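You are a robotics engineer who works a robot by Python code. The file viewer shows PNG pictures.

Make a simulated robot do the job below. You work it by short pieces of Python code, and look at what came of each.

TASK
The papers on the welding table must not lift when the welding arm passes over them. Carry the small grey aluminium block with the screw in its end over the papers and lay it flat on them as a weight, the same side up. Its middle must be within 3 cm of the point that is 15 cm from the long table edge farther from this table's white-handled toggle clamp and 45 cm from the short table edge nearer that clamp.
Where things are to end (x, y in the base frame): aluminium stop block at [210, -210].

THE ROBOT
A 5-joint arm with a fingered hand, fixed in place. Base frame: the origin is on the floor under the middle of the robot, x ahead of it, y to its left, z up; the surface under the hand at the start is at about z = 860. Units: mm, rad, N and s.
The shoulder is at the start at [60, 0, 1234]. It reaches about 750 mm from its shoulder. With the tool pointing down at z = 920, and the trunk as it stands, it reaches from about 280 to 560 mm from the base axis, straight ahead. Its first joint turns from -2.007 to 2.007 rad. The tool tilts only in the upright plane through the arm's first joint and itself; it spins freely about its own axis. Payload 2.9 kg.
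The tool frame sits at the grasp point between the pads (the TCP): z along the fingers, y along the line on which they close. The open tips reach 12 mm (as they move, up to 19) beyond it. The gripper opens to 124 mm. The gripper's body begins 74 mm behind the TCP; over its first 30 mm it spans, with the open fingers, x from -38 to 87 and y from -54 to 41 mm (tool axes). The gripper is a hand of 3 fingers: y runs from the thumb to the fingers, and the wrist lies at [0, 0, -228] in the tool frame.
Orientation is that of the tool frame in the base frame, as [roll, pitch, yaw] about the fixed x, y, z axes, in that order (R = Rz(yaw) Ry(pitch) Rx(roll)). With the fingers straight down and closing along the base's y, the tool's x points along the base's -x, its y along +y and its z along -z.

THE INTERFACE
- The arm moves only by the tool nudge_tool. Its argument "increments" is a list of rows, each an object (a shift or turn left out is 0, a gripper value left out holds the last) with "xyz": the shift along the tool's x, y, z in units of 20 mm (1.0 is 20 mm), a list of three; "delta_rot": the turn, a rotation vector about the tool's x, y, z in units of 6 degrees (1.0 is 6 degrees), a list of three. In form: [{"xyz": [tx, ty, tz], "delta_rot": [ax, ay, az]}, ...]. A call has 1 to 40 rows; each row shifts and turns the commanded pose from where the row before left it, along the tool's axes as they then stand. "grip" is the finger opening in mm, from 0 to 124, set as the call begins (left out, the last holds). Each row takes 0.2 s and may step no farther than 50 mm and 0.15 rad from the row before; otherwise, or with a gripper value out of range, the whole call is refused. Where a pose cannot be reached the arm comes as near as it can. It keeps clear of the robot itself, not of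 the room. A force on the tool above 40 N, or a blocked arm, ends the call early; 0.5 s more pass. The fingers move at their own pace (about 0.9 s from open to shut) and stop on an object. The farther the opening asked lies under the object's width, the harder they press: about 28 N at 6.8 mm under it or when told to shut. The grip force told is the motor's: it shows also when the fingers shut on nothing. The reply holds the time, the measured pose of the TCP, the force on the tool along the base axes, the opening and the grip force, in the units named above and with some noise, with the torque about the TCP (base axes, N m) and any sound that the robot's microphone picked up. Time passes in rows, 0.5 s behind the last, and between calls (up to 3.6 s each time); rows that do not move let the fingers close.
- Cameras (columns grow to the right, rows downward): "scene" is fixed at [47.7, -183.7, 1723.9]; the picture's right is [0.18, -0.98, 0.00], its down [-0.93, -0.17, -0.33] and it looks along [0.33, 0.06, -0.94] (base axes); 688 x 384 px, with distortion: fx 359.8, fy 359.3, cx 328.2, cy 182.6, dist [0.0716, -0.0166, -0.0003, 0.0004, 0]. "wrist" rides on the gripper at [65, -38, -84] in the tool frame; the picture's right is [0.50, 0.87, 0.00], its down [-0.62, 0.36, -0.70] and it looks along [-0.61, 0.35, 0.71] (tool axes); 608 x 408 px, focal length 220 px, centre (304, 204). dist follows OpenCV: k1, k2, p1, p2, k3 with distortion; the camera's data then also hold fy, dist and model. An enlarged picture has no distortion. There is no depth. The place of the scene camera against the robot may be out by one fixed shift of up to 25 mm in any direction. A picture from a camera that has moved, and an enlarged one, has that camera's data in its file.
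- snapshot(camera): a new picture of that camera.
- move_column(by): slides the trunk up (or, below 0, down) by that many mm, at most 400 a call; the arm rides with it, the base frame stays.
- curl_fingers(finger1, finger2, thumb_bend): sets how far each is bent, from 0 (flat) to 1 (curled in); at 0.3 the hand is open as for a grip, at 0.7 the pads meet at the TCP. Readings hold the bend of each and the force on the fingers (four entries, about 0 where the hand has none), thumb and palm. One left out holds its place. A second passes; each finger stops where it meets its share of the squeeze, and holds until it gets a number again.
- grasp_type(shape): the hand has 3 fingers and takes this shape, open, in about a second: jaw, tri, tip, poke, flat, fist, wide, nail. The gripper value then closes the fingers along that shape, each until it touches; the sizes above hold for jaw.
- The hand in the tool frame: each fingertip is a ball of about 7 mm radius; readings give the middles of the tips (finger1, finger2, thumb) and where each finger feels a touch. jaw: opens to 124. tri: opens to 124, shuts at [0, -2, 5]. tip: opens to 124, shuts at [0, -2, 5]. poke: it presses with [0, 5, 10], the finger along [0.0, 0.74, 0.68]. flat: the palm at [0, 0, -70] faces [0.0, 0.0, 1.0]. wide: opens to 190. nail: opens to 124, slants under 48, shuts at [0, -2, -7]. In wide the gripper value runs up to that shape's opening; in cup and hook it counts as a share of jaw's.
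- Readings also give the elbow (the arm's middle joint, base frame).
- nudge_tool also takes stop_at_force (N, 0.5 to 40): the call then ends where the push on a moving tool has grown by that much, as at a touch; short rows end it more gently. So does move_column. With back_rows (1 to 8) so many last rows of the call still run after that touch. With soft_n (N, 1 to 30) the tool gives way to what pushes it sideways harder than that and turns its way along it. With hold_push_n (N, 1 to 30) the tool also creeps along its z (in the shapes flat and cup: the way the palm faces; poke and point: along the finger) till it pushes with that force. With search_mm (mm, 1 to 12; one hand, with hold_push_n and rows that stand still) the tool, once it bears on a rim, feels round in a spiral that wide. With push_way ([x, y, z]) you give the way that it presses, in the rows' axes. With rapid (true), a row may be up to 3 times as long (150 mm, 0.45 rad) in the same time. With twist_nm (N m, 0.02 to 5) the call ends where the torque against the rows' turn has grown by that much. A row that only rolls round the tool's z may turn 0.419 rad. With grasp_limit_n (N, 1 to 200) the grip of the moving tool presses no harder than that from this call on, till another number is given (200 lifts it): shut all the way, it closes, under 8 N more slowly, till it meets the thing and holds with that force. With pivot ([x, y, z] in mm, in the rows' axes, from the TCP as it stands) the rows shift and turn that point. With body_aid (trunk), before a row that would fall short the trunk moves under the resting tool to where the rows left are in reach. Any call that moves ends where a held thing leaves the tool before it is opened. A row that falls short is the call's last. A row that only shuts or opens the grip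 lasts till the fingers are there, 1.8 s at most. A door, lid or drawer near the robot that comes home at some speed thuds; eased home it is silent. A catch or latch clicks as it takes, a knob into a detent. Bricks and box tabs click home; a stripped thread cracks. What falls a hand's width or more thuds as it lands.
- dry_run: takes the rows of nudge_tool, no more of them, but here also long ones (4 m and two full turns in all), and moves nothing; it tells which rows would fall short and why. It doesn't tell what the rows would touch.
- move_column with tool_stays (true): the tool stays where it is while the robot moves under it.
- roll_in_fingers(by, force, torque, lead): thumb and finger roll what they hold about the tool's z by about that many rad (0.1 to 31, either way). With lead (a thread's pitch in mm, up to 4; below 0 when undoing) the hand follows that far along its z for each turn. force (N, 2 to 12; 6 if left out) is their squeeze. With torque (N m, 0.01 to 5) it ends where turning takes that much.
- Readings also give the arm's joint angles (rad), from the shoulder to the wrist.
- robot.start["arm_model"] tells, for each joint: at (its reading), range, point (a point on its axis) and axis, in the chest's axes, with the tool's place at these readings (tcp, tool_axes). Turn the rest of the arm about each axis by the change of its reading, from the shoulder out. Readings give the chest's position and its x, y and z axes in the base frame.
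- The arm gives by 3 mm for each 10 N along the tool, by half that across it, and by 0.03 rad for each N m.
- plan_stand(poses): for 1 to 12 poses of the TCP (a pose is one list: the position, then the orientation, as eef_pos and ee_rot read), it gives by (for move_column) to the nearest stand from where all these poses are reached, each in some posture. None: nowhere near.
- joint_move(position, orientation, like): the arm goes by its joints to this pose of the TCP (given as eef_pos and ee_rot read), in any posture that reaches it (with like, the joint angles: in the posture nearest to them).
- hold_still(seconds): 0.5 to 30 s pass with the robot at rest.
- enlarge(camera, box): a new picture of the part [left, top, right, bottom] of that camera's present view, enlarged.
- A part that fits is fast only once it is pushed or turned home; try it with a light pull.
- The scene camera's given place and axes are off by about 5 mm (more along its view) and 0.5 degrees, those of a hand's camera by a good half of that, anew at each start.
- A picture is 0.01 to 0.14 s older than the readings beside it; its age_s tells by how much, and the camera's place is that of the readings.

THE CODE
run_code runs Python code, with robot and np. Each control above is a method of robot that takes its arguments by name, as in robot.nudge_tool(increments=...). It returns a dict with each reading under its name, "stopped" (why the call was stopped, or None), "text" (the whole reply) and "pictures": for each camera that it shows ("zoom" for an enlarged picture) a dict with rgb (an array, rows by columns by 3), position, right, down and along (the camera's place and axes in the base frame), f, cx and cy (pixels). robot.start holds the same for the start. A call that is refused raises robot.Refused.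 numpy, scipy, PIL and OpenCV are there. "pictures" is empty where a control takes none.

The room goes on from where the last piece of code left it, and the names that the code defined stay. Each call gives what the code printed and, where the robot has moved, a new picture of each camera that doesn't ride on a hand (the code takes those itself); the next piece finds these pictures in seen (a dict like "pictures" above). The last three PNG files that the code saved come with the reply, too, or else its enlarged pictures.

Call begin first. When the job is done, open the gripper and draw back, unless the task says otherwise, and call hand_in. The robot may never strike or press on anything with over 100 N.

Request:
begin()

```text
The code runs in /workdir/runs/start0.
clock: 0.0
eef_pos: [413.3, -24.8, 1061.1]
ee_rot: [3.141, 0.001, 3.141]
ft_force: [0.2, -0.5, -0.9]
torque: [-0.03, 0.03, -0.01]
gripper_width: 123.9
finger_force: 0.0
shape: jaw
bend: [0.3, 0.3, 0.3]
finger forces: [0.0, 0.0, 0.1, 0.1, 0.1, 0.0]
fingertips: [[59.1, 33.3, 5.5], [-58.5, 33.7, 4.9], [0.2, -69.2, 4.4]]
joint angles: [0.072, 0.613, 0.0, 1.915, 0.0, 0.614, -1.642]
elbow: [255.7, -13.1, 1453.4]
trunk travel left (down, up): [-775.0, 215.0]
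chest position: [0.6, 1.3, 1234.5]
chest axes: [[1.0, 0.0002, -0.0007], [-0.0002, 1.0, -0.001], [0.0007, 0.001, 1.0]]
at 0 s; pictures: scene
```

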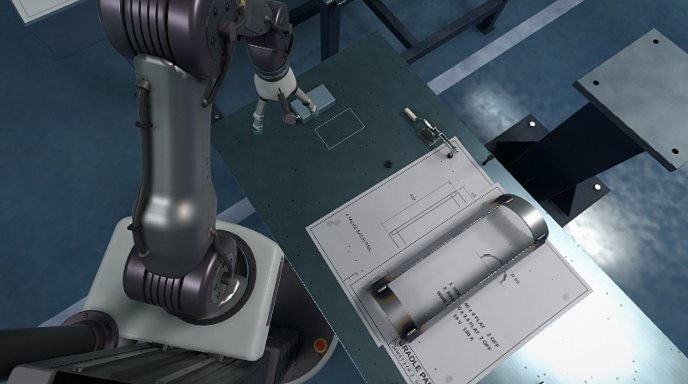

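```python
from PIL import Image
import json
print({k:v for k,v in robot.start.items() if k not in('pictures','text')})
def save(p,name,s=1):
    im=Image.fromarray(p['rgb'])
    if s!=1: im=im.resize((im.width*s,im.height*s),Image.LANCZOS)
    im.save(name)
def info(p): print({k:(np.round(v,4).tolist() if isinstance(v,(list,np.ndarray)) else v) for k,v in p.items() if k!='rgb'})
S0=robot.snapshot(camera='scene')['pictures']['scene']; info(S0); save(S0,'s0.png',2)
W0=robot.snapshot(camera='wrist')['pictures']['wrist']; info(W0); save(W0,'w0.png',2)
Z0=robot.enlarge(camera='scene',box=[240,60,400,160])['pictures']['zoom']; info(Z0); save(Z0,'z0.png')
```

```text
{'stopped': None, 'clock': 0.0, 'eef_pos': [413.3, -24.8, 1061.1], 'ee_rot': [3.141, 0.001, 3.141], 'ft_force': [0.2, -0.5, -0.9], 'torque': [-0.03, 0.03, -0.01], 'gripper_width': 123.9, 'finger_force': 0.0, 'shape': 'jaw', 'bend': [0.3, 0.3, 0.3], 'finger forces': [0.0, 0.0, 0.1, 0.1, 0.1, 0.0], 'fingertips': [[59.1, 33.3, 5.5], [-58.5, 33.7, 4.9], [0.2, -69.2, 4.4]], 'joint angles': [0.072, 0.613, 0.0, 1.915, 0.0, 0.614, -1.642], 'elbow': [255.7, -13.1, 1453.4], 'trunk travel left (down, up)': [-775.0, 215.0], 'chest position': [0.6, 1.3, 1234.5], 'chest axes': [[1.0, 0.0002, -0.0007], [-0.0002, 1.0, -0.001], [0.0007, 0.001, 1.0]], 'arm_model': {'at': [0.07226, 0.61296, 0.0, 1.9141, 0.0, 0.61436, -1.64323], 'range': [[-1.95477, 1.95477], [-0.31416, 2.70526], [0.0, 0.0], [0.03491, 2.56563], [0.0, 0.0], [-2.00713, 2.00713], [-3.00197, 3.00197]], 'point': [[59.2, -1.1, -99.9], [59.2, -1.2, 0.1], [109.7, -4.9, 72.3], [254.5, -15.6, 221.6], [323.0, -20.5, 181.5], [411.6, -26.7, 55.9], [411.6, -26.7, -14.1]], 'axis': [[0.0007, 0.001, -1.0], [0.0721, 0.9974, 0.001], [0.0, 0.0, 0.0], [0.0721, 0.9974, 0.001], [0.0, 0.0,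 0.0], [0.0721, 0.9974, 0.001], [0.0007, 0.001, -1.0]], 'slides': [False, False, False, False, False, False, False], 'tcp': [411.7, -26.5, -172.3], 'tool_axes': [[-1.0, -0.0002, -0.0007], [-0.0002, 1.0, 0.001], [0.0007, 0.001, -1.0]]}}
{'position': [47.7, -183.7, 1723.9], 'right': [0.1807, -0.9835, 0.0], 'down': [-0.9267, -0.1703, -0.3349], 'along': [0.3294, 0.0605, -0.9422], 'f': 359.8, 'cx': 328.2, 'cy': 182.6, 'fy': 359.3, 'dist': [0.0716, -0.0166, -0.0003, 0.0004, 0.0], 'model': 'radial', 'age_s': 0.103}
{'position': [347.6, -62.3, 1144.9], 'right': [-0.5004, 0.8657, -0.0013], 'down': [0.618, 0.3583, 0.6999], 'along': [0.6064, 0.3495, -0.7143], 'f': 220.5, 'cx': 304.0, 'cy': 204.0, 'age_s': 0.032}
{'position': [47.7, -183.7, 1723.9], 'right': [0.1807, -0.9835, 0.0], 'down': [-0.9267, -0.1703, -0.3349], 'along': [0.3294, 0.0605, -0.9422], 'f': 1385.5, 'cx': 375.2, 'cy': 468.8, 'age_s': 0.103}
at 0 s; pictures: s0.png, w0.png, z0.png
```

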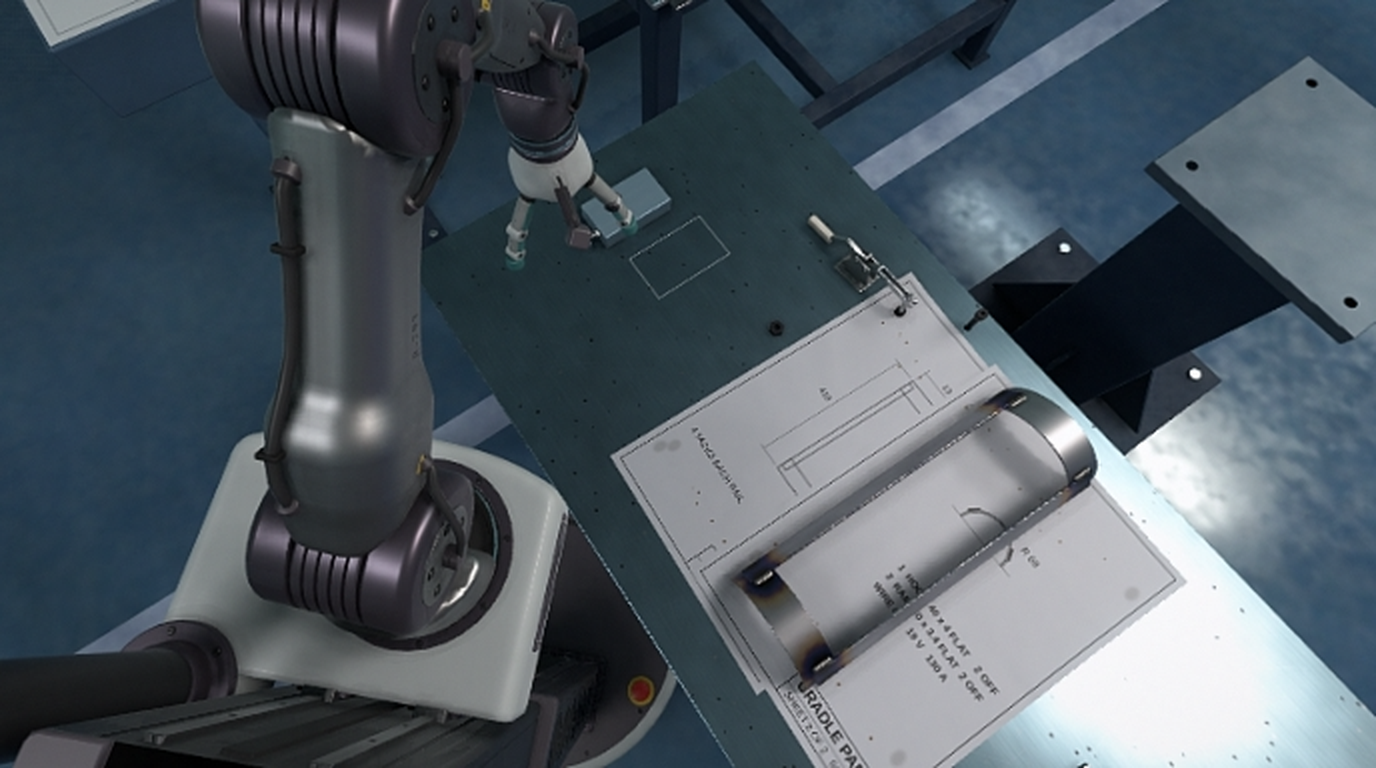

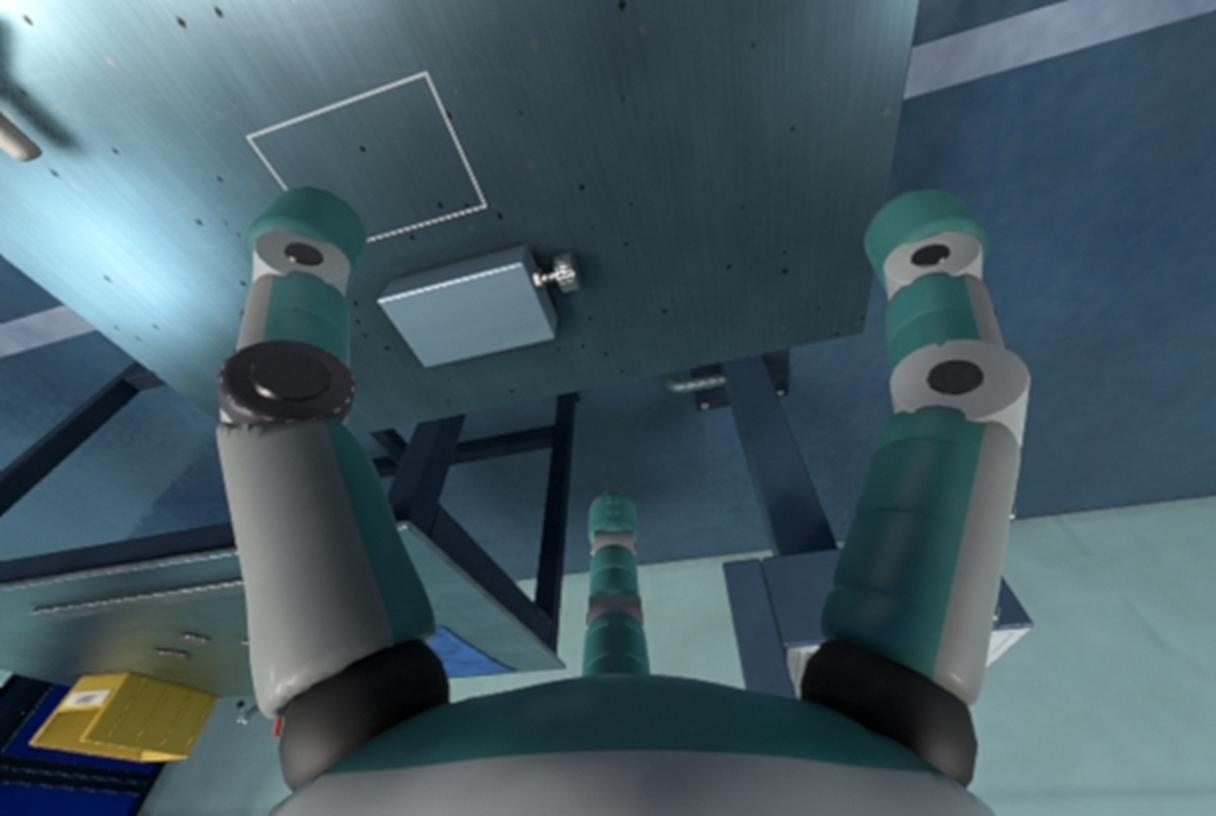

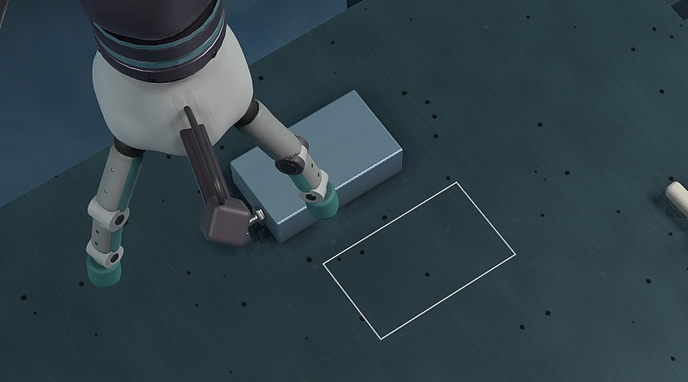

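```python
import cv2
from scipy.spatial.transform import Rotation as Rot
def ray(p,u,v):
    if 'dist' in p:
        K=np.array([[p['f'],0,p['cx']],[0,p.get('fy',p['f']),p['cy']],[0,0,1]])
        x,y=cv2.undistortPoints(np.array([[[u,v]]],float),K,np.array(p['dist']))[0,0]
    else: x,y=(u-p['cx'])/p['f'],(v-p['cy'])/p['f']
    d=x*np.array(p['right'])+y*np.array(p['down'])+np.array(p['along'])
    return np.array(p['position'],float),d/np.linalg.norm(d)
def onz(p,u,v,z=860):
    o,d=ray(p,u,v); return o+d*(z-o[2])/d[2]
def proj(p,X):
    q=np.array(X,float)-np.array(p['position']); c=np.array([q@np.array(p[k]) for k in('right','down','along')])
    if 'dist' in p:
        K=np.array([[p['f'],0,p['cx']],[0,p.get('fy',p['f']),p['cy']],[0,0,1]])
        return cv2.projectPoints(c[None],np.zeros(3),np.zeros(3),K,np.array(p['dist']))[0].ravel()
    return np.array([p['cx']+p['f']*c[0]/c[2],p['cy']+p['f']*c[1]/c[2]])
def tri(*obs):
    A=np.zeros((3,3));b=np.zeros(3);rs=[]
    for p,u,v in obs:
        o,d=ray(p,u,v);M=np.eye(3)-np.outer(d,d);A+=M;b+=M@o;rs.append((o,M))
    X=np.linalg.solve(A,b);return X.round(1),[round(np.linalg.norm(M@(X-o)),1) for o,M in rs]
np.set_printoptions(suppress=True,precision=2)
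for n,(u,v) in dict(c_far=(755,61),c_near=(421,260),longnear=(677,682),longnear2=(731,767),longfar=(1376,700),longfar2=(875,190),paper1=(611,457),paper2=(912,273),paper3=(760,694),clamp=(855,270)).items():
    print(n,onz(S0,u/2,v/2))
print('rect scene',[onz(Z0,*q) for q in[(458,182),(515,254),(381,339),(323,264)]])
print('rect wrist',[onz(W0,q[0]/2,q[1]/2) for q in[(248,137),(427,73),(485,206)]])
print('corner wrist',onz(W0,863/2,331/2),onz(W0,918/2,0),onz(W0,400/2,423/2))
print(tri((Z0,515,254),(W0,124,68.5)),tri((Z0,381,339),(W0,213.5,36.5)),tri((Z0,323,264),(W0,242.5,103)))
for a,b in [((402,150),(379,301)),((279,223),(521,263)),((354,90),(425,366)),((231,162),(555,337))]:
    print(tri((Z0,*a),(W0,b[0]/2,b[1]/2)))
print(proj(S0,[210,-210,860])*2)
Zw=robot.enlarge(camera='wrist',box=[170,100,310,200])['pictures']['zoom']; save(Zw,'zw.png',2)
Z1=robot.enlarge(camera='scene',box=[280,130,520,330])['pictures']['zoom']; save(Z1,'z1.png',2)
```

```text
c_far [ 845.35 -185.06  860.  ]
c_near [439.49 207.11 860.  ]
longnear [  -7.04 -216.54  860.  ]
longnear2 [ -75.2  -285.48  860.  ]
longfar [ 120.55 -931.39  860.  ]
longfar2 [ 656.66 -378.24  860.  ]
paper1 [222.93 -95.33 860.  ]
paper2 [ 538.01 -436.9   860.  ]
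paper3 [  -1.92 -306.74  860.  ]
clamp [ 529.45 -363.25  860.  ]
rect scene [array([ 574.26, -147.1 ,  860.  ]), array([ 524.45, -195.67,  860.  ]), array([ 443.19, -115.09,  860.  ]), array([492.45, -64.93, 860.  ])]
rect wrist [array([ 505.86, -206.17,  860.  ]), array([ 425.91, -125.89,  860.  ]), array([475.08, -77.74, 860.  ])]
corner wrist [418.77 205.67 860.  ] [281.3   68.69 860.  ] [704.17 -81.55 860.  ]
(array([ 501.1, -195.3,  885.3]), [np.float64(8.2), np.float64(8.2)]) (array([ 416. , -117.1,  910.4]), [np.float64(4.3), np.float64(4.3)]) (array([443.5, -75. , 943.5]), [np.float64(5.6), np.float64(5.6)])
(array([ 558.8, -111.4,  898.1]), [np.float64(9.6), np.float64(9.6)])
(array([ 431.7,  -53.7, 1003.2]), [np.float64(7.8), np.float64(7.8)])
(array([617.2, -70.2, 876.3]), [np.float64(10.2), np.float64(10.2)])
(array([658.8,  47.4, 693.3]), [np.float64(6.9), np.float64(6.9)])
[702.38 484.46]
at 0 s; pictures: zw.png, z1.png
```

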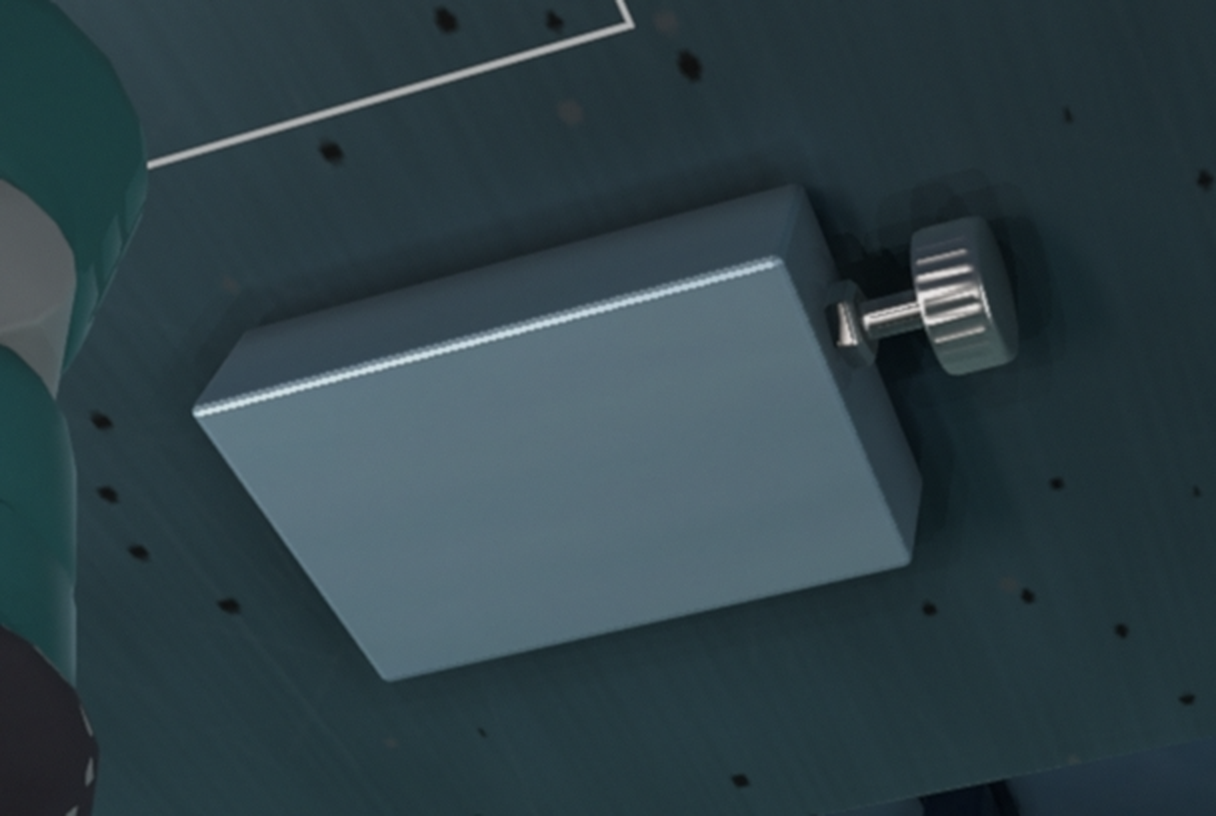

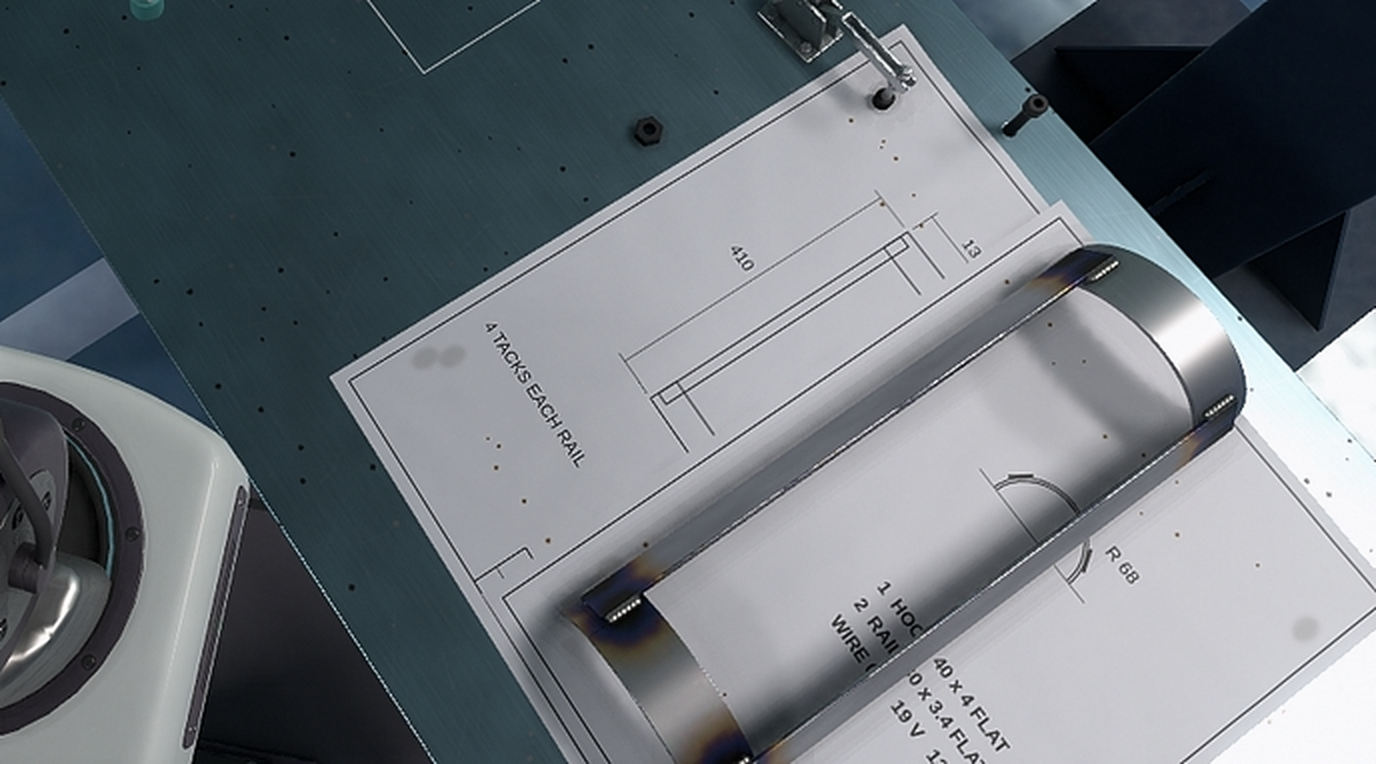

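```python
last=robot.hold_still(seconds=0.5)
def Rof(r): return Rot.from_euler('xyz',r['ee_rot'])
def Rdown(psi): return Rot.from_euler('z',psi,degrees=True)*Rot.from_euler('xyz',[np.pi,0,np.pi])
def rows_to(pos,R,step=20,rstep=0.1,frm=None):
    p0,R0=(np.array(last['eef_pos']),Rof(last)) if frm is None else frm
    d=np.array(pos,float)-p0; rv=(R0.inv()*R).as_rotvec()
    n=int(max(1,np.ceil(np.linalg.norm(d)/step),np.ceil(np.linalg.norm(rv)/rstep)))
    rows=[];Rc=R0
    for i in range(n):
        rows.append({'xyz':(Rc.inv().apply(d/n)/20).tolist(),'delta_rot':(np.degrees(rv/n)/6).tolist()})
        Rc=Rc*Rot.from_rotvec(rv/n)
    return rows
def rep(r):
    print({k:r.get(k) for k in('stopped','clock','eef_pos','ee_rot','ft_force','torque','gripper_width','finger_force','joint angles','chest position')})
def go(pos,R,step=20,rstep=0.1,**kw):
    global last
    last=robot.nudge_tool(increments=rows_to(pos,R,step,rstep),**kw); rep(last); return last
def wrist(name=None,s=2):
    p=robot.snapshot(camera='wrist')['pictures']['wrist']
    if name: save(p,name,s)
    return p
print(robot.dry_run(increments=rows_to([500,-70,1030],Rdown(-45)))['text'])
go([500,-70,1030],Rdown(-45))
W1=wrist('w1.png'); info(W1)
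```

```text
every row is in reach
fingertips at the last pose, as now bent (base frame): [[482.0, -5.0, 1026.0], [565.0, -88.0, 1026.0], [451.0, -119.0, 1026.0]]
{'stopped': None, 'clock': 3.1, 'eef_pos': [499.0, -71.1, 1030.0], 'ee_rot': [-3.141, 0.001, 2.362], 'ft_force': [-0.1, -0.3, 0.7], 'torque': [-0.03, 0.04, 0.0], 'gripper_width': 123.9, 'finger_force': 0.0, 'joint angles': [0.162, 0.916, 0.0, 1.388, 0.0, 0.836, -0.951], 'chest position': [1.1, 1.1, 1234.5]}
{'position': [425.9, -53.3, 1115.5], 'right': [0.2534, 0.9674, 0.0001], 'down': [0.6891, -0.1806, 0.7019], 'along': [0.6791, -0.1777, -0.7123], 'f': 220.5, 'cx': 304.0, 'cy': 204.0, 'age_s': 0.022}
at 3 s; pictures: scene, w1.png
```

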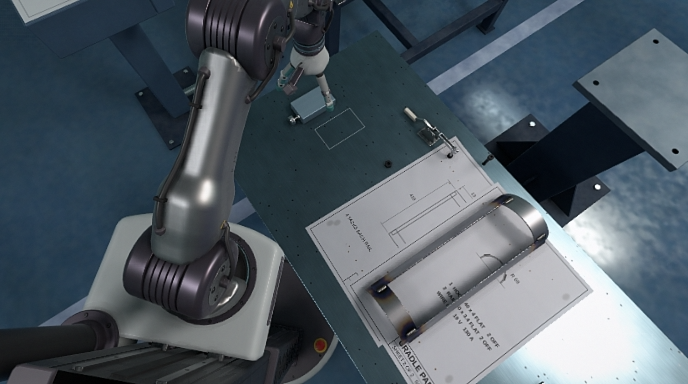

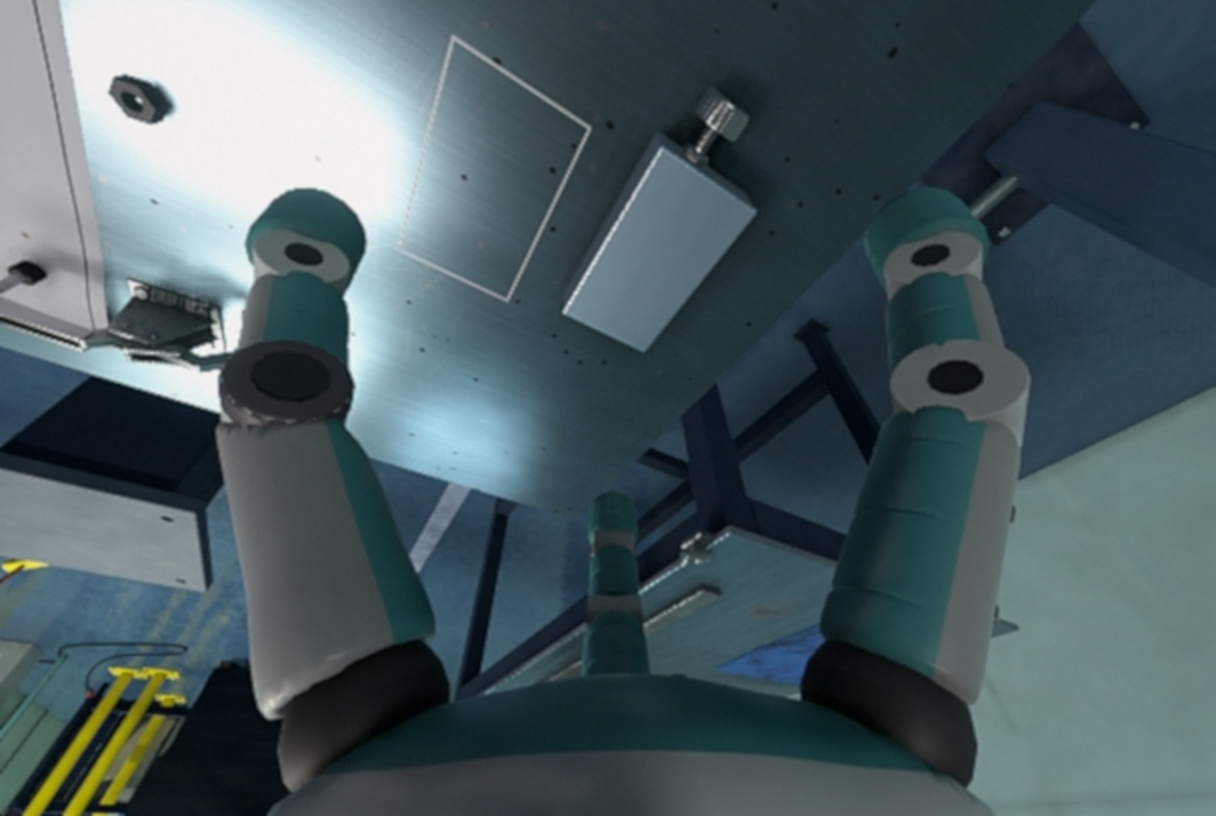

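```python
Zw1=robot.enlarge(camera='wrist',box=[250,30,410,190])['pictures']['zoom']; save(Zw1,'zw1.png',2); print(Zw1['rgb'].shape)
Zs1=robot.enlarge(camera='scene',box=[270,75,380,155])['pictures']['zoom']; save(Zs1,'zs1.png',2); print(Zs1['rgb'].shape)
h=lambda p,u,v:(p,u/2,v/2)
print('rect',tri(h(W0,248,137),h(W1,399,249)),tri(h(W0,427,73),h(W1,454,37)),tri(h(W0,485,206),h(W1,590,128)))
for a,b in [((195,411),(564,313)),((780,260),(661,146)),((910,563),(757,210)),((387,682),(643,352))]:
    print(tri(h(Zw,*a),h(W1,*b)))
```

```text
(408, 608, 3)
(382, 688, 3)
rect (array([ 511.8, -211.4,  848.8]), [np.float64(0.4), np.float64(0.4)]) (array([ 428.2, -127.4,  851.3]), [np.float64(0.4), np.float64(0.4)]) (array([478.7, -77.4, 851.5]), [np.float64(0.8), np.float64(0.8)])
(array([ 568.5, -119.9,  872.1]), [np.float64(0.3), np.float64(0.3)])
(array([488.6, -44.1, 879.8]), [np.float64(0.3), np.float64(0.3)])
(array([529.5,  -1.8, 881.5]), [np.float64(0.9), np.float64(0.9)])
(array([608.8, -76.6, 875.9]), [np.float64(0.0), np.float64(0.0)])
at 3 s; pictures: zw1.png, zs1.png
```

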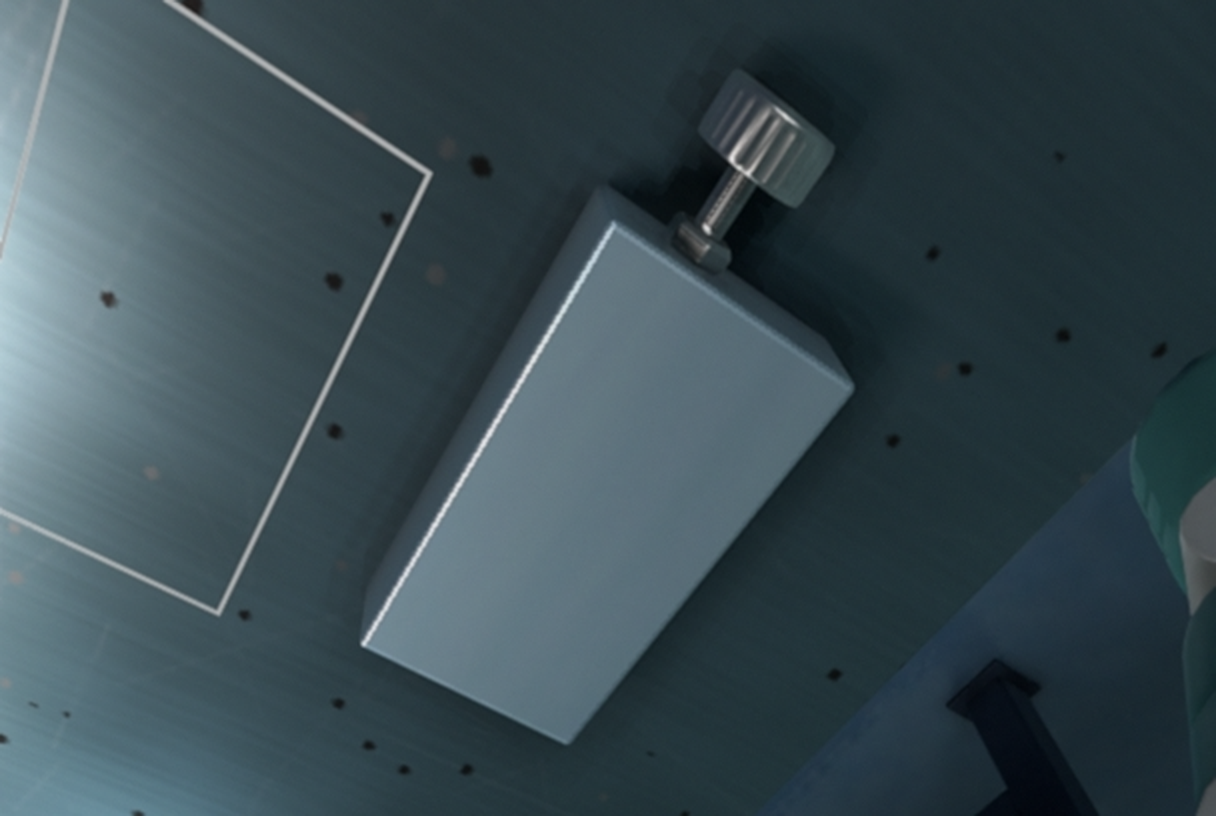

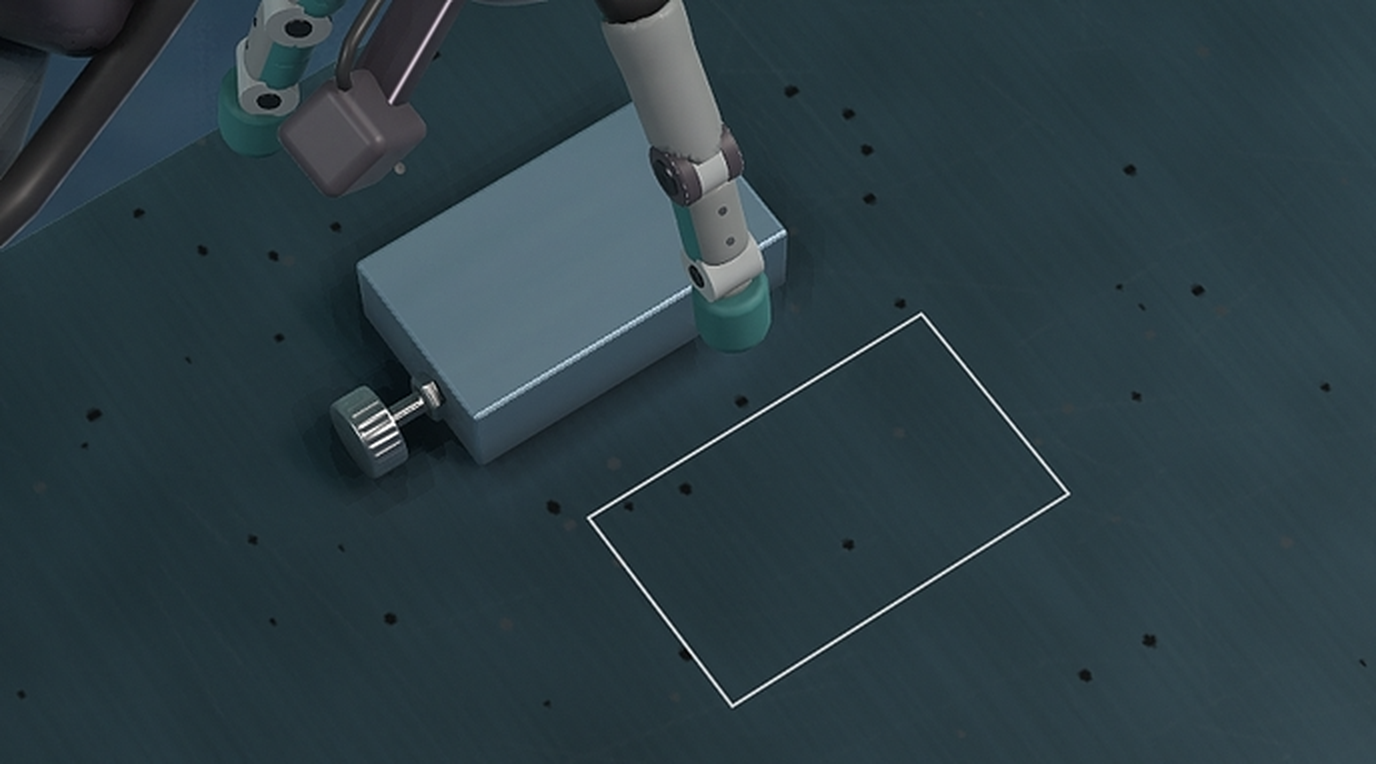

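```python
go([520,20,1010],Rdown(-100),rstep=0.14)
W2=wrist('w2.png'); info(W2)
go([500,-130,1000],Rdown(40),rstep=0.14)
W3=wrist('w3.png'); info(W3)
```

```text
{'stopped': None, 'clock': 5.1, 'eef_pos': [520.7, 20.5, 1011.5], 'ee_rot': [3.139, -0.001, 1.391], 'ft_force': [0.3, -0.7, 0.6], 'torque': [0.0, 0.01, 0.03], 'gripper_width': 123.9, 'finger_force': 0.1, 'joint angles': [-0.042, 1.009, 0.0, 1.269, 0.0, 0.86, 0.222], 'chest position': [1.0, 1.5, 1235.3]}
{'position': [495.6, 91.5, 1095.1], 'right': [0.9415, 0.337, 0.001], 'down': [0.2392, -0.6705, 0.7023], 'along': [0.2374, -0.661, -0.7119], 'f': 220.5, 'cx': 304.0, 'cy': 204.0, 'age_s': 0.048}
{'stopped': None, 'clock': 9.0, 'eef_pos': [498.7, -129.7, 998.1], 'ee_rot': [3.136, -0.004, -2.443], 'ft_force': [-0.4, -0.2, 0.2], 'torque': [-0.01, 0.0, 0.0], 'gripper_width': 123.9, 'finger_force': 0.1, 'joint angles': [0.29, 1.033, 0.0, 1.276, 0.0, 0.836, -2.559], 'chest position': [0.7, 0.8, 1233.4]}
{'position': [473.9, -201.0, 1083.7], 'right': [-0.9403, 0.3402, 0.0064], 'down': [0.2467, 0.6688, 0.7013], 'along': [0.2343, 0.6611, -0.7128], 'f': 220.5, 'cx': 304.0, 'cy': 204.0, 'age_s': 0.049}
at 9 s; pictures: scene, w2.png, w3.png
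```

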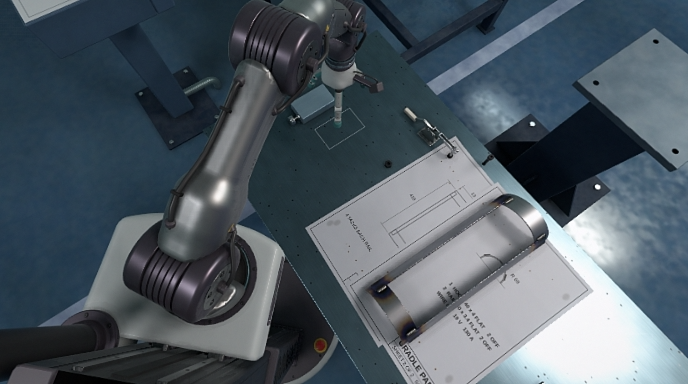

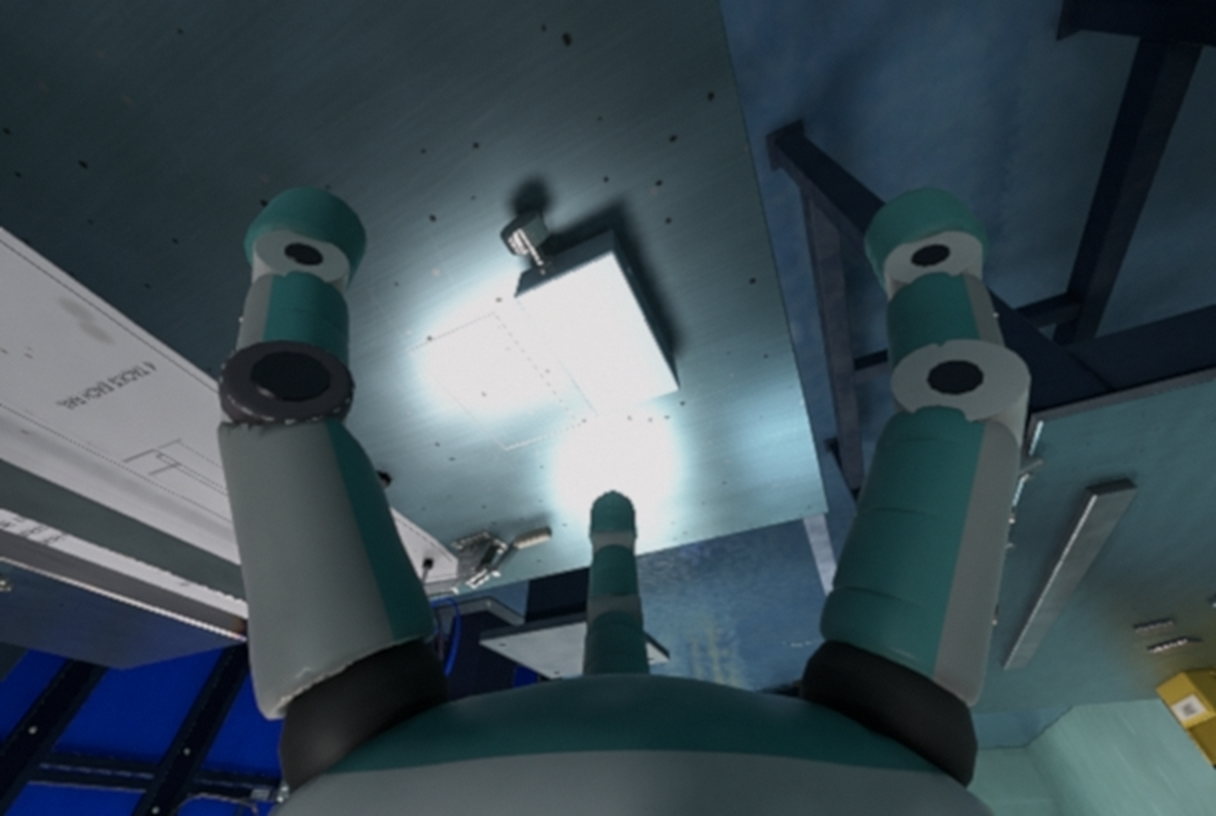

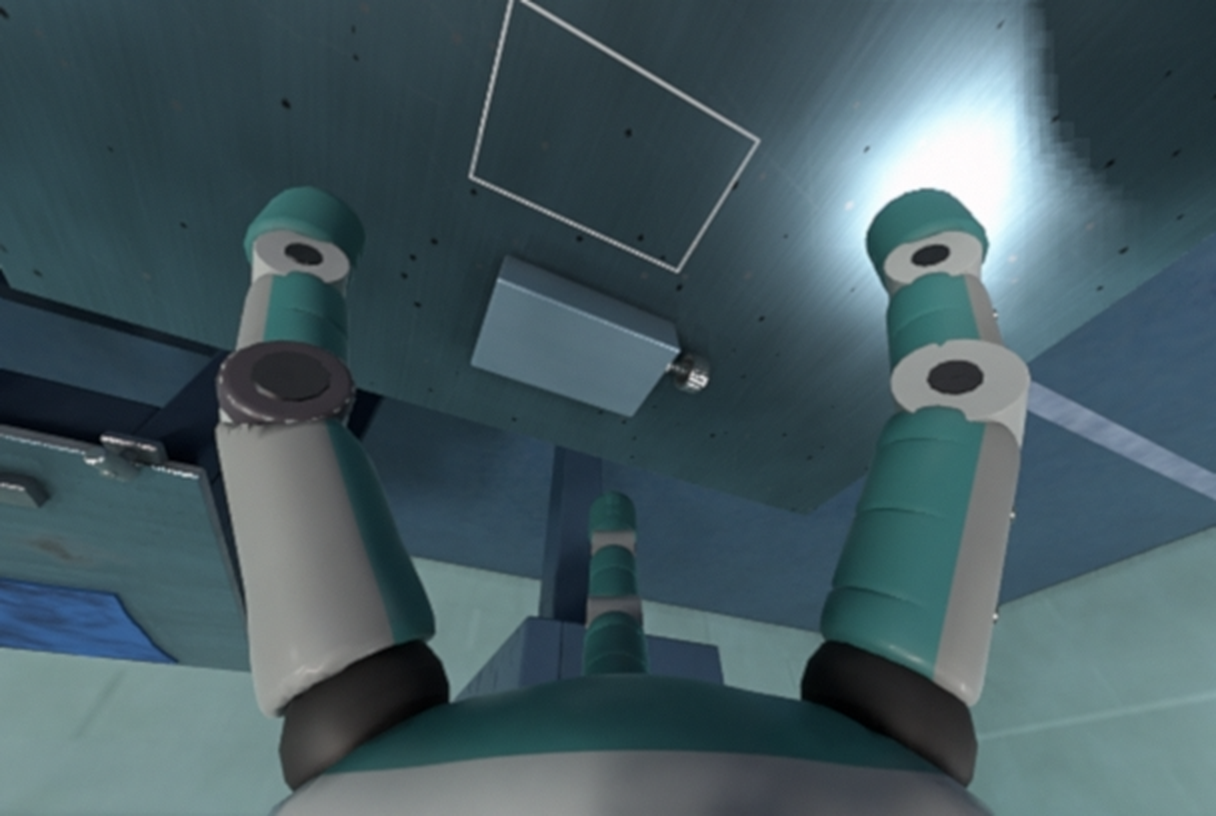

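```python
print('rect',tri(h(W0,427,73),h(W1,454,37),h(W3,759,141),h(W2,412,349)),tri(h(W0,485,206),h(W1,590,128),h(W3,678,271),h(W2,494,313)),tri(h(W1,508,299),h(W3,471,177)))
A=tri(h(Zw,195,411),h(Zw1,362,645),h(W3,498,278))
B=tri(h(Zw,780,260),h(Zw1,615,223),h(W3,680,348),h(W2,516,297))
C=tri(h(Zw,910,563),h(Zw1,854,387),h(W3,631,417),h(W2,611,251))
D=tri(h(Zw,387,682),h(Zw1,568,744),h(W3,471,364),h(W2,678,390))
for q in (A,B,C,D): print(q)
print('bottomB',tri(h(Zw,797,184),h(Zw1,602,184),h(W3,675,322)))
print('corner',tri(h(W0,863,331),h(W3,808,514)))
P=np.array([q[0] for q in(A,B,C,D)]); print(P.mean(0),[np.linalg.norm(P[i]-P[i-1]) for i in range(4)])
go([400,-160,1080],Rdown(-45),rstep=0.14)
go([260,-190,1080],Rdown(-140),rstep=0.14)
W4=wrist('w4.png'); info(W4)
```

```text
rect (array([ 428.3, -126.4,  852.7]), [np.float64(1.1), np.float64(0.3), np.float64(2.8), np.float64(3.2)]) (array([477.7, -76.8, 854.8]), [np.float64(1.2), np.float64(0.5), np.float64(1.9), np.float64(1.9)]) (array([ 558.6, -157.4,  854. ]), [np.float64(0.4), np.float64(0.4)])
(array([ 561.5, -117.7,  881.5]), [np.float64(0.7), np.float64(1.2), np.float64(0.6)])
(array([488.5, -43.8, 880.8]), [np.float64(0.7), np.float64(0.9), np.float64(2.7), np.float64(2.5)])
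(array([529.7,  -1.7, 882.1]), [np.float64(1.2), np.float64(0.6), np.float64(1.1), np.float64(1.0)])
(array([603.6, -75.5, 881.9]), [np.float64(0.9), np.float64(0.6), np.float64(0.6), np.float64(0.5)])
bottomB (array([486.8, -44.6, 856.9]), [np.float64(0.8), np.float64(1.7), np.float64(1.4)])
corner (array([418.8, 207.2, 857.8]), [np.float64(0.6), np.float64(0.6)])
[545.83 -59.67 881.58] [np.float64(59.61048565479065), np.float64(103.87829417159294), np.float64(58.919775966987544), np.float64(104.43988701640765)]
{'stopped': None, 'clock': 11.9, 'eef_pos': [401.0, -160.0, 1080.8], 'ee_rot': [-3.141, -0.001, 2.353], 'ft_force': [0.1, -0.6, 0.2], 'torque': [0.0, -0.02, 0.04], 'gripper_width': 123.9, 'finger_force': 0.2, 'joint angles': [0.442, 0.623, 0.0, 1.77, 0.0, 0.749, -1.223], 'chest position': [0.3, 0.9, 1233.4]}
{'stopped': None, 'clock': 15.4, 'eef_pos': [259.6, -189.9, 1079.1], 'ee_rot': [3.134, 0.0, 0.701], 'ft_force': [0.2, 0.3, -0.7], 'torque': [-0.02, 0.03, -0.01], 'gripper_width': 123.9, 'finger_force': 0.1, 'joint angles': [0.763, 0.386, 0.0, 2.278, 0.0, 0.471, 0.108], 'chest position': [-0.5, 0.3, 1233.0]}
{'position': [284.0, -119.2, 1162.9], 'right': [0.9401, -0.3406, 0.0056], 'down': [-0.2456, -0.6664, 0.704], 'along': [-0.2361, -0.6632, -0.7101], 'f': 220.5, 'cx': 304.0, 'cy': 204.0, 'age_s': 0.044}
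at 15 s; pictures: scene, w4.png
```

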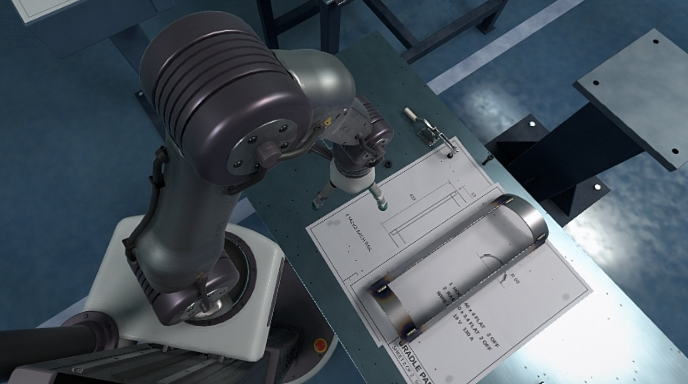

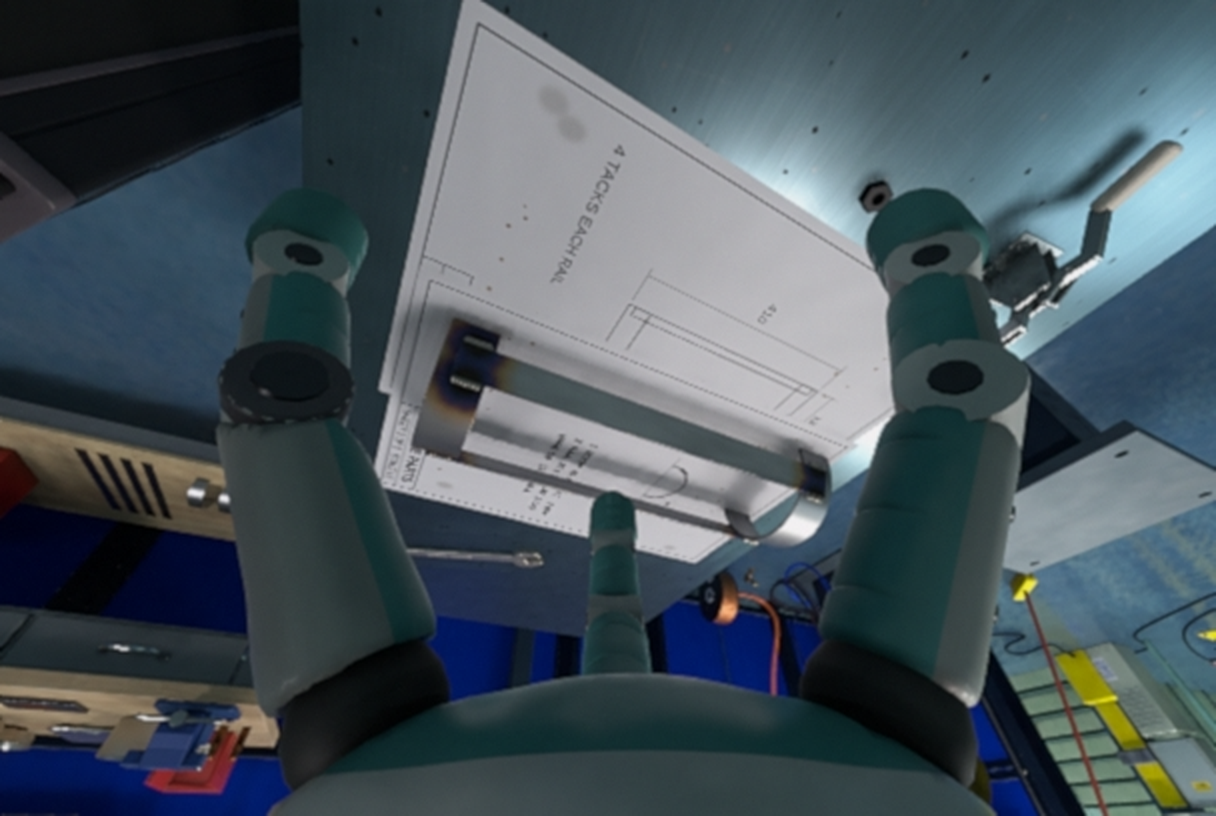

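```python
ZT=855.5
E=[onz(W4,300/2,5/2,ZT),onz(W4,301/2,185/2,ZT),onz(W0,863/2,331/2,ZT),onz(W0,918/2,0,ZT),onz(W3,808/2,514/2,ZT)]
print('long edge',np.array(E))
F=[onz(W2,721/2,0,ZT),onz(W2,828/2,512/2,ZT),onz(W3,358/2,390/2,ZT),onz(W1,1090/2,2/2,ZT),onz(W1,650/2,450/2,ZT),onz(W0,400/2,423/2,ZT)]
print('short edge',np.array(F))
uL=np.array([-1,-1,0])/2**.5; uS=np.array([1,-1,0])/2**.5
print([e@uS for e in E],[f@uL for f in F])
sL=np.mean([e@uS for e in E]); sS=np.mean([f@uL for f in F])
T=uS*(sL+150)+uL*(sS+450); print('target',T)
print('paper corner',onz(W4,466/2,-3/2,ZT),'paper2 border corner',onz(W4,432/2,281/2,ZT), 'cradle foot',onz(W4,452/2,319/2,ZT),onz(W4,828/2,459/2,ZT))
for q in [(452,319),(828,459)]: print((onz(W4,q[0]/2,q[1]/2,ZT)-np.array([210,-210,ZT]))@uL)
im=W4['rgb'].copy(); im=cv2.resize(im,None,fx=2,fy=2,interpolation=cv2.INTER_CUBIC)
for c,col in [(np.array([210,-210,ZT]),(255,0,0)),(T+[0,0,ZT],(0,255,0))]:
    pts=np.array([proj(W4,c+a*52*uS+b*29.5*uL)*2 for a,b in[(1,1),(1,-1),(-1,-1),(-1,1)]]).astype(np.int32)
    cv2.polylines(im,[pts],True,col,1)
Image.fromarray(im).save('w4a.png')
```

```text
long edge [[ 132.66  -77.61  855.5 ]
 [  63.83 -144.8   855.5 ]
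 [ 419.89  209.91  855.5 ]
 [ 280.26   70.76  855.5 ]
 [ 417.9   210.5   855.5 ]]
short edge [[ 540.89   99.54  855.5 ]
 [ 830.78 -194.29  855.5 ]
 [ 705.85  -65.94  855.5 ]
 [ 487.46  146.89  855.5 ]
 [ 735.62  -94.7   855.5 ]
 [ 709.81  -81.86  855.5 ]]
[np.float64(148.6833302131703), np.float64(147.5267914367275), np.float64(148.48261439352575), np.float64(148.13725613505338), np.float64(146.65708914780615)] [np.float64(-452.85313857184), np.float64(-450.0613133475266), np.float64(-452.47832070322517), np.float64(-448.55700740491227), np.float64(-453.1983681993441), np.float64(-444.0253476520932)]
target [ 210.78 -210.51    0.  ]
paper corner [ 214.36 -104.02  855.5 ] paper2 border corner [ 102.41 -231.86  855.5 ] cradle foot [  97.19 -266.12  855.5 ] [ 384.43 -566.23  855.5 ]
119.44992293518546
128.54969427639693
at 15 s; pictures: w4a.png
```

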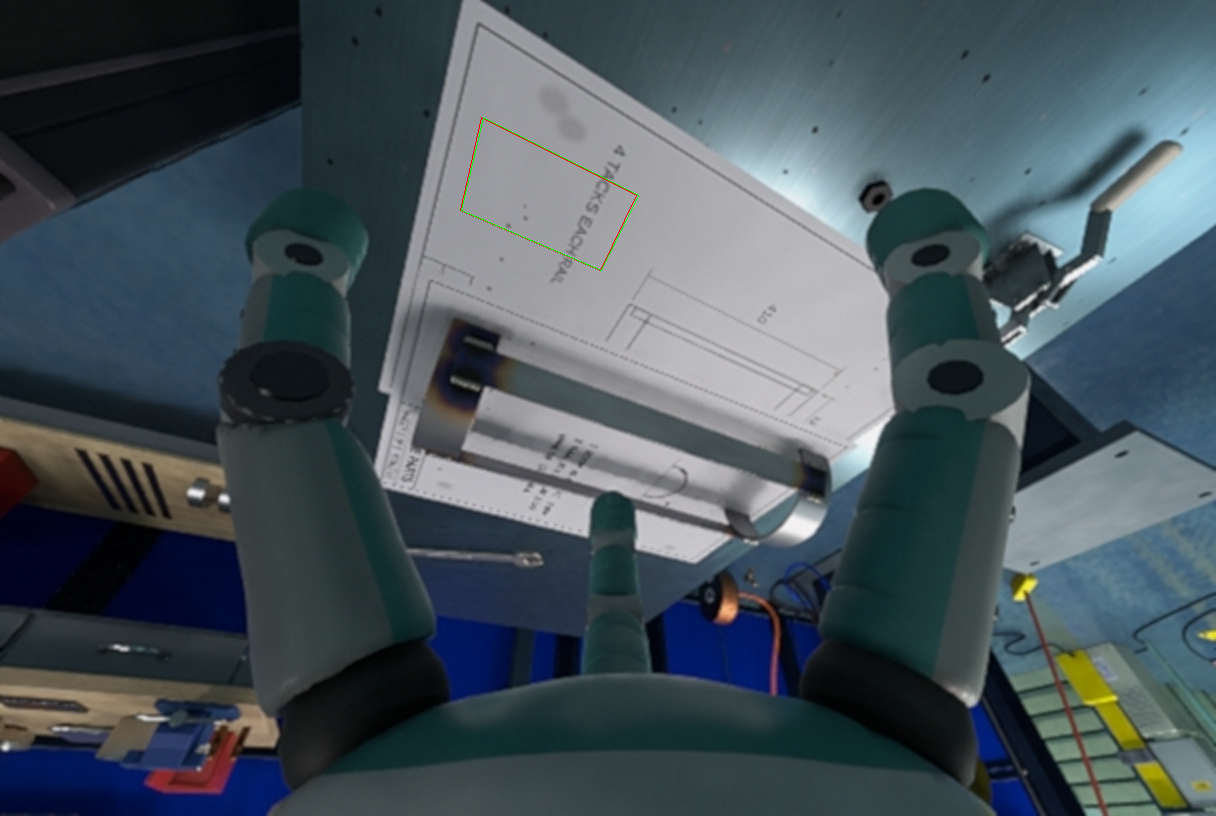

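```python
go([400,-160,1060],Rdown(-45),rstep=0.14)
for g in (110,100,90,80,70,60,124):
    last=robot.nudge_tool(increments=[{}]*3,grip=g); print(g,last['gripper_width'],last['fingertips'],last['bend'])
Rg=Rdown(-45)
pick=[554,-51.5,872]; place=[218,-202,872]
e=Rg.as_euler('xyz').tolist()
print(robot.plan_stand(poses=[pick+e,place+e,[554,-51.5,960]+e,[218,-202,960]+e])['text'])
for p in (pick,place): print(robot.dry_run(increments=rows_to(p,Rg))['text'])
```

```text
{'stopped': None, 'clock': 18.6, 'eef_pos': [401.0, -160.8, 1061.1], 'ee_rot': [-3.14, -0.004, 2.353], 'ft_force': [-0.3, -0.2, -0.7], 'torque': [0.01, 0.01, -0.02], 'gripper_width': 123.9, 'finger_force': 0.1, 'joint angles': [0.442, 0.672, 0.0, 1.785, 0.0, 0.689, -1.223], 'chest position': [1.8, 0.4, 1234.3]}
110 108.6 [[53.1, 31.8, 5.2], [-53.1, 30.8, 4.3], [0.2, -62.2, 5.0]] [0.35, 0.35, 0.35]
100 98.0 [[48.5, 28.1, 5.0], [-48.5, 28.0, 5.3], [-0.3, -56.1, 4.1]] [0.38, 0.38, 0.39]
90 86.8 [[44.3, 26.7, 4.4], [-43.3, 26.0, 4.7], [0.2, -51.9, 4.8]] [0.41, 0.41, 0.43]
80 77.6 [[40.3, 22.9, 4.6], [-40.3, 23.4, 4.6], [-0.4, -46.0, 5.1]] [0.45, 0.45, 0.45]
70 68.5 [[36.7, 21.1, 5.2], [-36.1, 20.8, 5.7], [-0.1, -41.1, 4.9]] [0.48, 0.48, 0.48]
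60 60.1 [[30.7, 17.6, 4.4], [-31.2, 17.9, 4.8], [-0.8, -35.0, 4.6]] [0.51, 0.51, 0.51]
124 123.4 [[59.2, 33.7, 4.6], [-59.5, 34.0, 4.4], [0.0, -68.6, 5.4]] [0.3, 0.3, 0.3]
by: None
every row is in reach
fingertips at the last pose, as now bent (base frame): [[537.0, 16.0, 868.0], [620.0, -67.0, 868.0], [506.0, -98.0, 868.0]]
every row is in reach
fingertips at the last pose, as now bent (base frame): [[201.0, -136.0, 866.0], [285.0, -219.0, 867.0], [171.0, -250.0, 866.0]]
at 27 s; pictures: scene
```

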